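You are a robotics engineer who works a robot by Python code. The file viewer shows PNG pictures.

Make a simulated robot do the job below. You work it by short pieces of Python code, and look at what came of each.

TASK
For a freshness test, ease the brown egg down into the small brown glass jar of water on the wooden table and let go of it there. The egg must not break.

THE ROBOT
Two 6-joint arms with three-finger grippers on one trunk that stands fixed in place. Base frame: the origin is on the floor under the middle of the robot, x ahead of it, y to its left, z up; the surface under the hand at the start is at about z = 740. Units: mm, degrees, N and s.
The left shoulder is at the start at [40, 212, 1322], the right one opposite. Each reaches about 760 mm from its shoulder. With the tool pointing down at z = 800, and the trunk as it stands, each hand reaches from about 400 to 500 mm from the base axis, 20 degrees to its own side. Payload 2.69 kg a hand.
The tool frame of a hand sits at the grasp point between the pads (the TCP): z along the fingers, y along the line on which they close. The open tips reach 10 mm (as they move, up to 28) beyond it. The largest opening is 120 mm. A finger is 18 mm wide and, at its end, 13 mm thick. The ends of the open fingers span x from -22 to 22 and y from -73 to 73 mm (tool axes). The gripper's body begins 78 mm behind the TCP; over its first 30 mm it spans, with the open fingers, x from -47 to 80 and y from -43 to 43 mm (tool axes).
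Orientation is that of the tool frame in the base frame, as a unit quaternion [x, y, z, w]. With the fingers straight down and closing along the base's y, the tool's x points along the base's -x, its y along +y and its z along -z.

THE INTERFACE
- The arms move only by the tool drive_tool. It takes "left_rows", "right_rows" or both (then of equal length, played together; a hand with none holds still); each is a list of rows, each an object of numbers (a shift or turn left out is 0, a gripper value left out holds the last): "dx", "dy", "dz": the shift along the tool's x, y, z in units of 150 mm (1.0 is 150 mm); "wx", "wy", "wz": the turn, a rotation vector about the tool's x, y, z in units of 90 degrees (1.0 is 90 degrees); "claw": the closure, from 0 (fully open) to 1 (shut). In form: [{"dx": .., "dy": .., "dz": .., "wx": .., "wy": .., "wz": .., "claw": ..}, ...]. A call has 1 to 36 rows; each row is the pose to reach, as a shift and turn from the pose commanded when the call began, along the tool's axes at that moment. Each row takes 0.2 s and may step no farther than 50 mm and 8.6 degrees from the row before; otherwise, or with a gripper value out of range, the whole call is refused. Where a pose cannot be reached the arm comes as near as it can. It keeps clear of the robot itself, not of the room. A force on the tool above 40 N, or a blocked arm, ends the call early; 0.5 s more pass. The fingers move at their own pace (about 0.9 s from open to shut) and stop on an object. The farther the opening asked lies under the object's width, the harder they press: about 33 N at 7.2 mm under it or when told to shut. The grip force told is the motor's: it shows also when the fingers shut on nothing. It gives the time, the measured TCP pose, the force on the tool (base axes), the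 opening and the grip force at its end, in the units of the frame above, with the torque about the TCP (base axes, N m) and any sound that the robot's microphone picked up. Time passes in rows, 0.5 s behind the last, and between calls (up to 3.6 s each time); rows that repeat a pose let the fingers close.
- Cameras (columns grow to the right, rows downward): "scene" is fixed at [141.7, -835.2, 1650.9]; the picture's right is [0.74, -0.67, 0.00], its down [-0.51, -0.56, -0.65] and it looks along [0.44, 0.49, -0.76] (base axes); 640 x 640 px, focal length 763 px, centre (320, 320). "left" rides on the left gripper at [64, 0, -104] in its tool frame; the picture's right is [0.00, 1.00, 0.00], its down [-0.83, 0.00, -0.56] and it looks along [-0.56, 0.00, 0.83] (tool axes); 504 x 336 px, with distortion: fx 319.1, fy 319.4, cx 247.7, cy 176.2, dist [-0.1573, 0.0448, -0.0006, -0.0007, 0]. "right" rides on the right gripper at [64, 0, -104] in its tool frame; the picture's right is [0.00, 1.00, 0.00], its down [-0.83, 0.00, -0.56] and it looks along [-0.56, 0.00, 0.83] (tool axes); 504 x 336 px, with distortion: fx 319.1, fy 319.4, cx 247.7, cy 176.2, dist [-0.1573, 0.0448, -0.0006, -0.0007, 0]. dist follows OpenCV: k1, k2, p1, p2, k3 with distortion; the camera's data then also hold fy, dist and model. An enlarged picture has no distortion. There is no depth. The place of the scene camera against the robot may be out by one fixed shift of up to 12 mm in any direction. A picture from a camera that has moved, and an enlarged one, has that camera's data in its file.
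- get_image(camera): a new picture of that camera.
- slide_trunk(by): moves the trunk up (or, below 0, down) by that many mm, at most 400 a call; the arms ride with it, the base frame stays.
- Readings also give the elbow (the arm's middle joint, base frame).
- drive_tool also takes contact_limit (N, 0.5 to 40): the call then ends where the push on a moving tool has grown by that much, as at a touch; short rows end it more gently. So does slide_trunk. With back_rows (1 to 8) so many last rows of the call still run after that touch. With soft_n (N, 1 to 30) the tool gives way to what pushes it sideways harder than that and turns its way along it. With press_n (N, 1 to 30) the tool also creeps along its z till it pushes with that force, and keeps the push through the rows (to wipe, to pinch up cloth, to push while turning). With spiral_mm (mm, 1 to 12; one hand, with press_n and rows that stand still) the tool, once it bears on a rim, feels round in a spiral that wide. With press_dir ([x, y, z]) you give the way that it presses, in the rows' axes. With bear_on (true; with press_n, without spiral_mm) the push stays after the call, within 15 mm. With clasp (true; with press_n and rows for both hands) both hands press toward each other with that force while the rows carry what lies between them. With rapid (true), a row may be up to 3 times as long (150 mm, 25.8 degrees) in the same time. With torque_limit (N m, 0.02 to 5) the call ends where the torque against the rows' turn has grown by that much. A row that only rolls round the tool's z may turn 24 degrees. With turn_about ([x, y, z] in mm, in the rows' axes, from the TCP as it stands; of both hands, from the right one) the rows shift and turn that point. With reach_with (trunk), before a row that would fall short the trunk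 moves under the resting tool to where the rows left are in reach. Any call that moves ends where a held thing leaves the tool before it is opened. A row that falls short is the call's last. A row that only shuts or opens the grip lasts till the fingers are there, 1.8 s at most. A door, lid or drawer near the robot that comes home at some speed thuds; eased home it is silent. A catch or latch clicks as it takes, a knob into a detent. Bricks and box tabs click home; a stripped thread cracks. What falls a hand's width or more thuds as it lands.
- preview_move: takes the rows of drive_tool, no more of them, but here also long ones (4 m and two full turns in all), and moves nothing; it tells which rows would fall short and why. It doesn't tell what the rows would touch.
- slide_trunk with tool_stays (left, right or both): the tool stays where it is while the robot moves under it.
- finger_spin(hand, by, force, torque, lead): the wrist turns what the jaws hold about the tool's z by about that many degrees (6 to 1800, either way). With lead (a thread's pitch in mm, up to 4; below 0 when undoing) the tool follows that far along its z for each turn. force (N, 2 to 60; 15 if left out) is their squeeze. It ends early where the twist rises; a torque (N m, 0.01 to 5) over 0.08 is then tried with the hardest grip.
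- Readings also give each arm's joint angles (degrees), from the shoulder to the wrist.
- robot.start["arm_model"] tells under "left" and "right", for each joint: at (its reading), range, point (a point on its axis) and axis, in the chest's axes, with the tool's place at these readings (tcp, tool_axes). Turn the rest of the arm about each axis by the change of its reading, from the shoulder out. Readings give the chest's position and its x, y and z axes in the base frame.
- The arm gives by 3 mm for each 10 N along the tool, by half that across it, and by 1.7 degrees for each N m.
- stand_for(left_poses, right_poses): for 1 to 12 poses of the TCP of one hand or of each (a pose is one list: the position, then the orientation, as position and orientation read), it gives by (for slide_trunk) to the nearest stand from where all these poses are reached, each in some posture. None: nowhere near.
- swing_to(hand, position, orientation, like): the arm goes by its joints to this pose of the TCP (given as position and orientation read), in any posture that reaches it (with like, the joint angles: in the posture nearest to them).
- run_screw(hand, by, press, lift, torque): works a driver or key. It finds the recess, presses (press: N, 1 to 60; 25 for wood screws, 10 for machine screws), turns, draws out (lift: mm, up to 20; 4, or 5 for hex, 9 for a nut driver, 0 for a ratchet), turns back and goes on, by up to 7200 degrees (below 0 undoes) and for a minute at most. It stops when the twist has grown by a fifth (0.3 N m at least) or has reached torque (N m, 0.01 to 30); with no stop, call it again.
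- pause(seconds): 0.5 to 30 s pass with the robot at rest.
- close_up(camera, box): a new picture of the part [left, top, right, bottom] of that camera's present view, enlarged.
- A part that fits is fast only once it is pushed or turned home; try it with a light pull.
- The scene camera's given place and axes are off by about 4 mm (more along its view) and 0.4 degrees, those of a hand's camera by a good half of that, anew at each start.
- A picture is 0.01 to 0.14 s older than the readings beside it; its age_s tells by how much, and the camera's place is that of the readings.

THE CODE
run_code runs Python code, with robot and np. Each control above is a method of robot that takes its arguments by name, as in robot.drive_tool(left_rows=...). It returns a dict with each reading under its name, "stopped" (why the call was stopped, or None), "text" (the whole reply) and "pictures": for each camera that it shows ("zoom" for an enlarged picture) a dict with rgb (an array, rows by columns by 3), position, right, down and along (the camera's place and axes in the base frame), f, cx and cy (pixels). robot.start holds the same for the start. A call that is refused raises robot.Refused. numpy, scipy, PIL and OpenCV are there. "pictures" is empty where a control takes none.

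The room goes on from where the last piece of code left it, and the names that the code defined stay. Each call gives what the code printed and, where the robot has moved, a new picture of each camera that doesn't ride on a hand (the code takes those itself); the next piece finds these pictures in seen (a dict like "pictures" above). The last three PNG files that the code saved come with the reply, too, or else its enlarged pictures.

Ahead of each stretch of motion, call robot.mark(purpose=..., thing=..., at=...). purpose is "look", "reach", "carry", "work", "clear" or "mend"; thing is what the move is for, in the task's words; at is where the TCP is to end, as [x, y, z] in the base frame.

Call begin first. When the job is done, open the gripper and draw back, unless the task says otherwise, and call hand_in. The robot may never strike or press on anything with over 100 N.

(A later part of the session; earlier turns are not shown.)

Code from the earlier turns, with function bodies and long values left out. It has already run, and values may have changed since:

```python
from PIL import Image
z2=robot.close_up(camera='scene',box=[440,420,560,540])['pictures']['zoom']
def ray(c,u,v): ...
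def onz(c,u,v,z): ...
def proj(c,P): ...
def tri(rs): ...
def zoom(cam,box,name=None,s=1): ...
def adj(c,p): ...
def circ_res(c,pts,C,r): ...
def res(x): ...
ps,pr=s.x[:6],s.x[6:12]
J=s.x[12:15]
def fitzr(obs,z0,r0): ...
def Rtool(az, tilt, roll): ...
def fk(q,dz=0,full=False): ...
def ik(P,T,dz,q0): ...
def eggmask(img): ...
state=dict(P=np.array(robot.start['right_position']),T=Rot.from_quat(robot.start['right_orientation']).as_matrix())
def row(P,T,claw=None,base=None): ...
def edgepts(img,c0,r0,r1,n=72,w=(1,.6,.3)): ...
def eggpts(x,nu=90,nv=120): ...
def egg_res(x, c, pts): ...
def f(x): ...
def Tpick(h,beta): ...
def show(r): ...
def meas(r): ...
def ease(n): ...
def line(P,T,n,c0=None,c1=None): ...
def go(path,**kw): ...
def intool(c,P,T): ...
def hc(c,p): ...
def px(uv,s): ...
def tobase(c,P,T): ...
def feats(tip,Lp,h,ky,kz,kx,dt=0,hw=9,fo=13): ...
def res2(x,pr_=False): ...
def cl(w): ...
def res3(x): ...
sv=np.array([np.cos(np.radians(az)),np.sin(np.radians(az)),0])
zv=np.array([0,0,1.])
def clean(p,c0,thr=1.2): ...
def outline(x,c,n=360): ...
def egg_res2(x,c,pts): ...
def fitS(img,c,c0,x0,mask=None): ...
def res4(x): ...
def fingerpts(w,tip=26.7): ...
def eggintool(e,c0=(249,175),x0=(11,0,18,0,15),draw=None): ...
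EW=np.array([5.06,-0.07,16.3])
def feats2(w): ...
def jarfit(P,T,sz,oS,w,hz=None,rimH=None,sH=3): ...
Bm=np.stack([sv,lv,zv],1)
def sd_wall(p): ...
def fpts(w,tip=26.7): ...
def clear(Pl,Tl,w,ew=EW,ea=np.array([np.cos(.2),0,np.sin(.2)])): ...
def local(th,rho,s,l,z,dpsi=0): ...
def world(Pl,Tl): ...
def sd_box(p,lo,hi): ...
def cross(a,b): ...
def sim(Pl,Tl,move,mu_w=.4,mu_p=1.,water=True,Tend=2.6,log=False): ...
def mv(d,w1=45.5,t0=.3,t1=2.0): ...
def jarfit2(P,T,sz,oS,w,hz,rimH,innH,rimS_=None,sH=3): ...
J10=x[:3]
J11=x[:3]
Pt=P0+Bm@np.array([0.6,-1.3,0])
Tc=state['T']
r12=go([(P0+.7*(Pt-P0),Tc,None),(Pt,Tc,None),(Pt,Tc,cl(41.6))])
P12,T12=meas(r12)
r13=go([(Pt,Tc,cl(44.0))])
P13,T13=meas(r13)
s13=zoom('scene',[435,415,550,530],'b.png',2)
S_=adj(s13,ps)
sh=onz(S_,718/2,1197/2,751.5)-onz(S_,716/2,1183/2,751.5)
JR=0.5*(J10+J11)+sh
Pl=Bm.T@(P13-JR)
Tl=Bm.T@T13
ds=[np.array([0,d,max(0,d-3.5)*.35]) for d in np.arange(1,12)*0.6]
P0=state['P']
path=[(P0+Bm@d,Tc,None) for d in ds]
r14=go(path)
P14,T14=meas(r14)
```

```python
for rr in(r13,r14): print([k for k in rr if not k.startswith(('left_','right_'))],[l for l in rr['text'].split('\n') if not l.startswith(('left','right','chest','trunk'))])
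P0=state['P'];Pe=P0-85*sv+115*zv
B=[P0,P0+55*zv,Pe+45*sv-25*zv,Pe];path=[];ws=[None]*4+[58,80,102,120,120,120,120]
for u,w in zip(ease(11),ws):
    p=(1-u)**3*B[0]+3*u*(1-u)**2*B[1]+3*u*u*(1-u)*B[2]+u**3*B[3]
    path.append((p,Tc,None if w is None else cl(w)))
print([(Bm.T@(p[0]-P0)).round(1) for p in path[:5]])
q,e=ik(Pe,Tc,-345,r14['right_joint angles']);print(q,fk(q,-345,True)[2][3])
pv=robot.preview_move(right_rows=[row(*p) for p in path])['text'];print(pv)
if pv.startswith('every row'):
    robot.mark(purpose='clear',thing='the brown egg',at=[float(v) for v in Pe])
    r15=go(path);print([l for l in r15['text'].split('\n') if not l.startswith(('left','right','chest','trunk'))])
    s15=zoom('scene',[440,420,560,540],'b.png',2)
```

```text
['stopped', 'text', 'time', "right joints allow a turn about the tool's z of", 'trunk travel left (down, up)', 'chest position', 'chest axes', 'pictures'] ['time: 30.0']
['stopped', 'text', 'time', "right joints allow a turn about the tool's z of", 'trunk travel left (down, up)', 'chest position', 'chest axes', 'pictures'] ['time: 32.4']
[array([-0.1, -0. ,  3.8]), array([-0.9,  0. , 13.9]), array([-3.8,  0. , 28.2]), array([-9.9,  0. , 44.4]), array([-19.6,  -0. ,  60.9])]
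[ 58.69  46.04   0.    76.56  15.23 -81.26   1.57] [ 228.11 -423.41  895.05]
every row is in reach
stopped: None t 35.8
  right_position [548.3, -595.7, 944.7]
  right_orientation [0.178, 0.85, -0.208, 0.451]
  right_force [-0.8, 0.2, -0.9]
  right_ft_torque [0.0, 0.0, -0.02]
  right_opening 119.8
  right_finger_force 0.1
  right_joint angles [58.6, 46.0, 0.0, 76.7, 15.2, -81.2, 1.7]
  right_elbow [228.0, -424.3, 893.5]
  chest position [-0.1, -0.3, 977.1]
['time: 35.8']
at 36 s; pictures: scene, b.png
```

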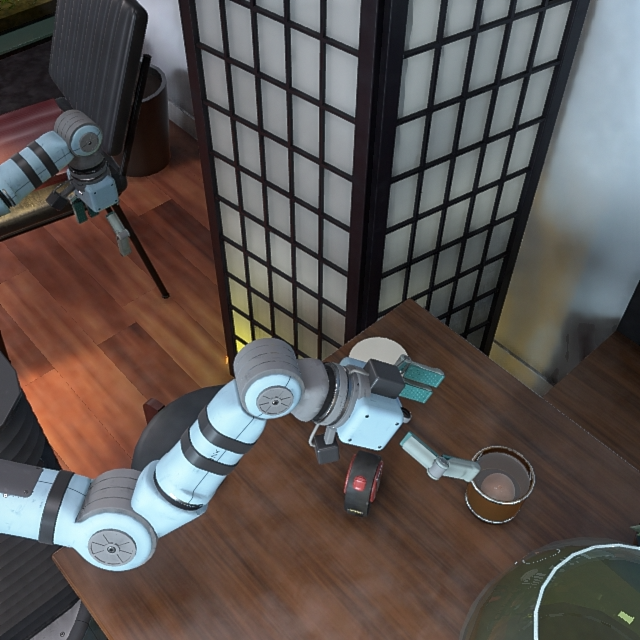

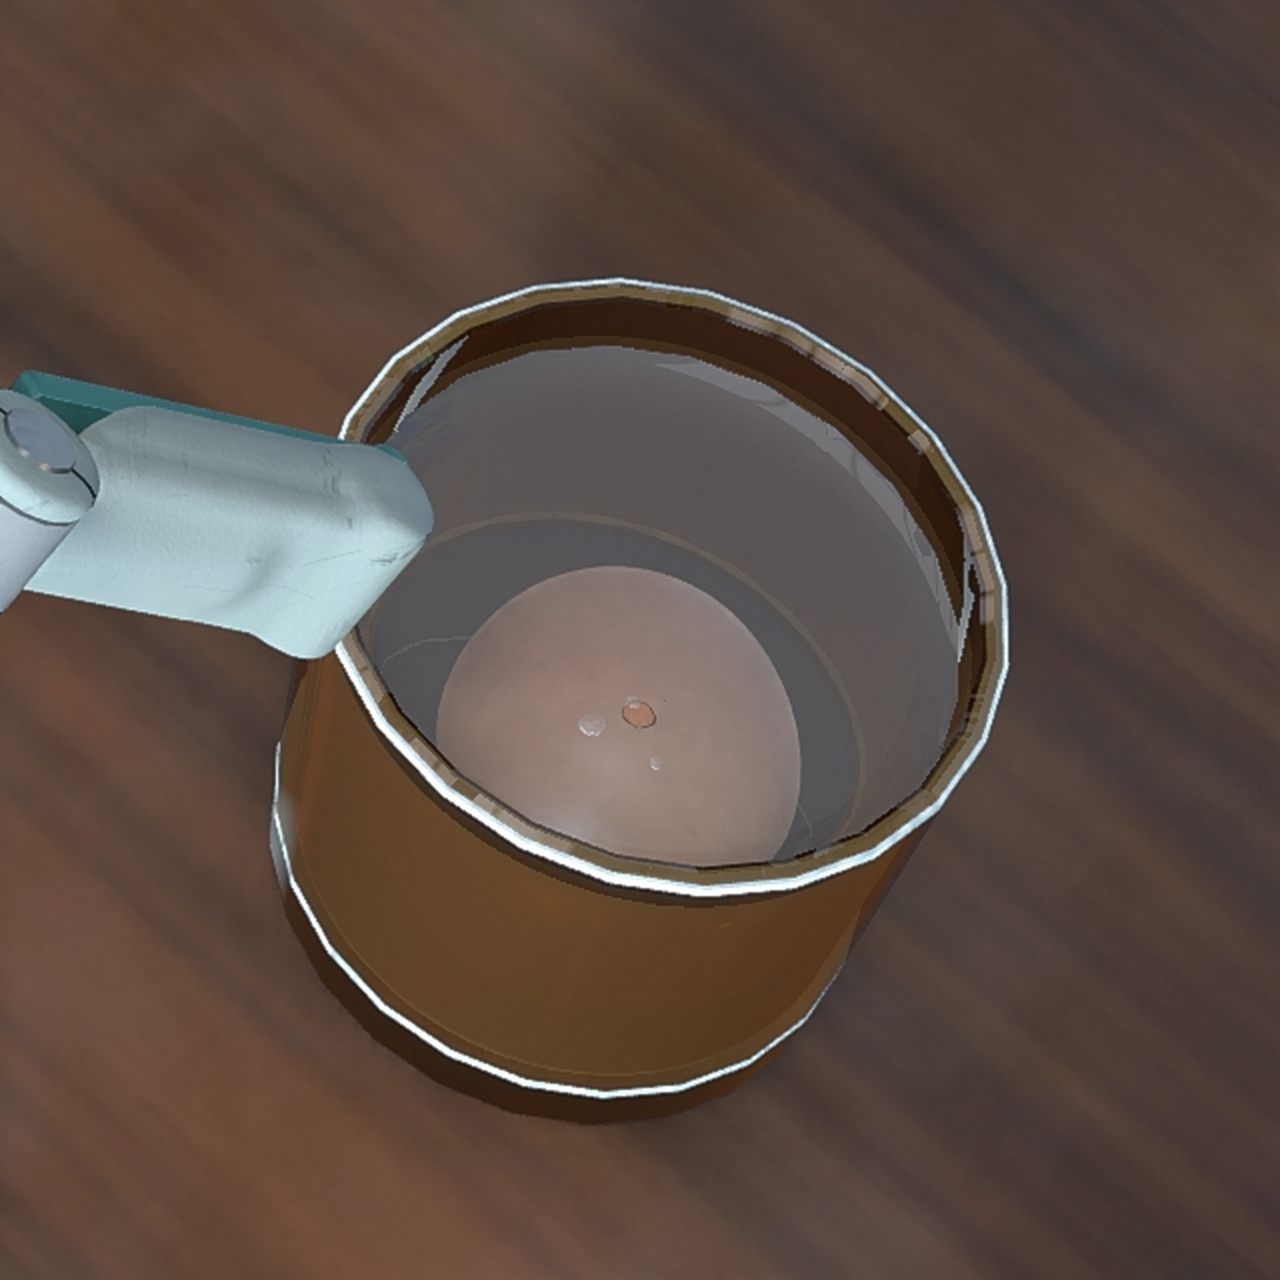

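```python
za=zoom('scene',[475,462,525,512],'a.png',2)
zb_=zoom('scene',[312,435,412,535],'b.png',1)
print('jar shift',onz(adj(s15,ps),607/2,1096/2,751.5)-onz(adj(z2,ps),632/2,1081/2,751.5))
o,d=ray(adj(s15,ps),639/2,713/2);print([ (o+d*(z-o[2])/d[2]-J).round(1) for z in (795,802,830,880)])
Image.fromarray(robot.get_image(camera='right')['pictures']['right']['rgb']).resize((1008,672)).save('c.png')
```

```text
jar shift [-3.72  0.78  0.  ]
[array([ -9.3,  -5.3, -16.4]), array([-13.2,  -6.9,  -9.4]), array([-28.8, -13. ,  18.6]), array([-56.6, -24. ,  68.6])]
at 36 s; pictures: a.png, b.png, c.png
```

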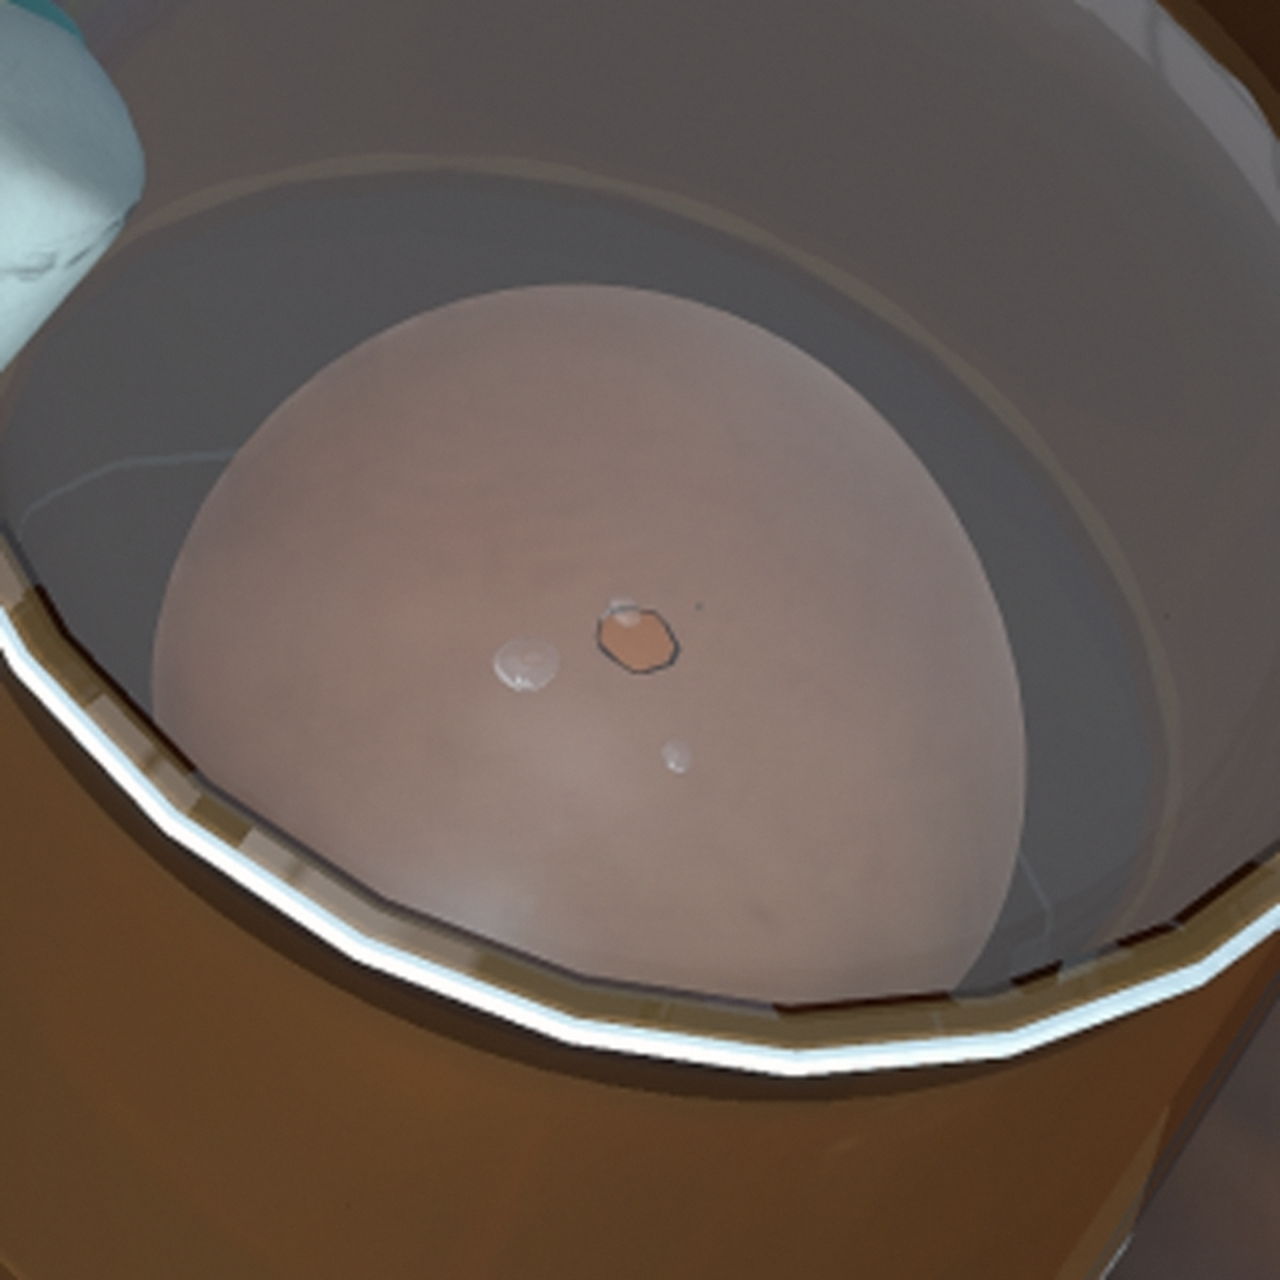

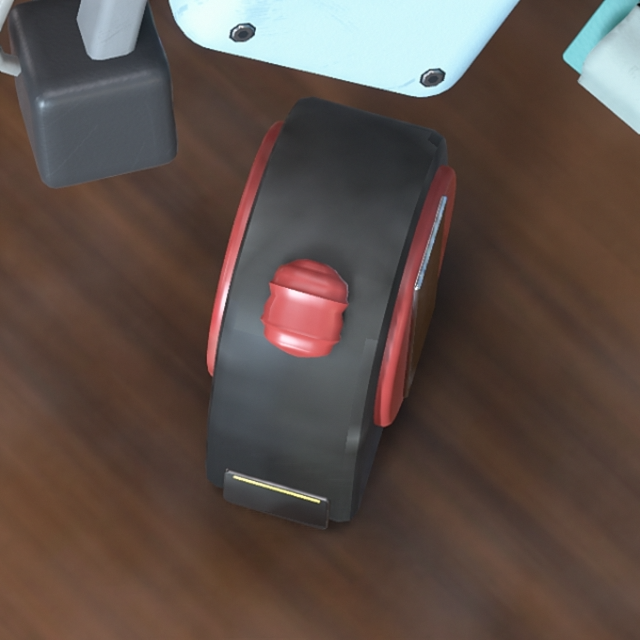

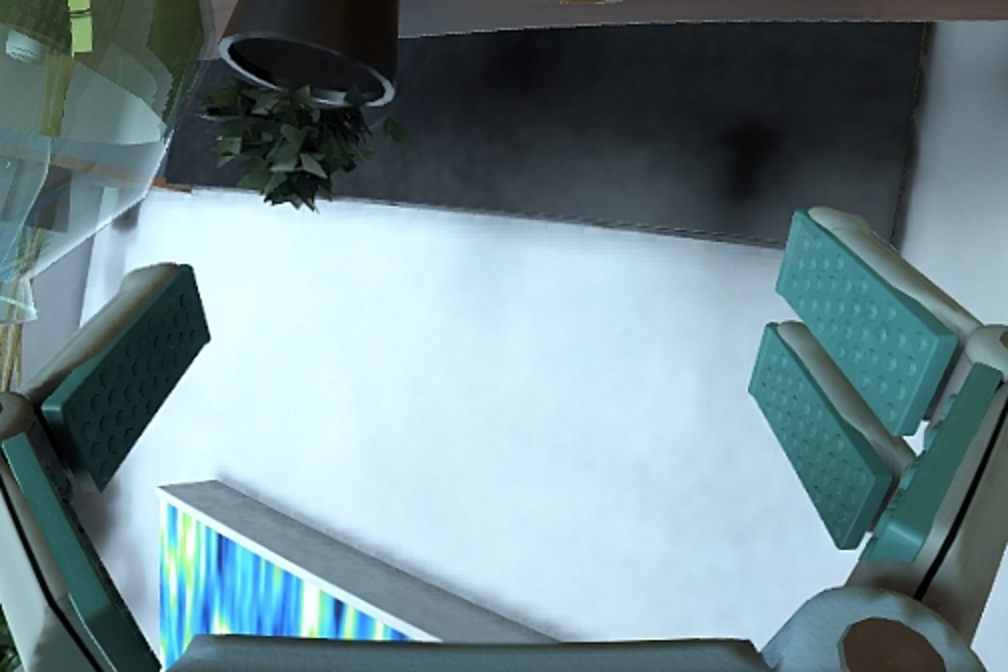

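Request:
hand_in()

```text
Handed in.
```

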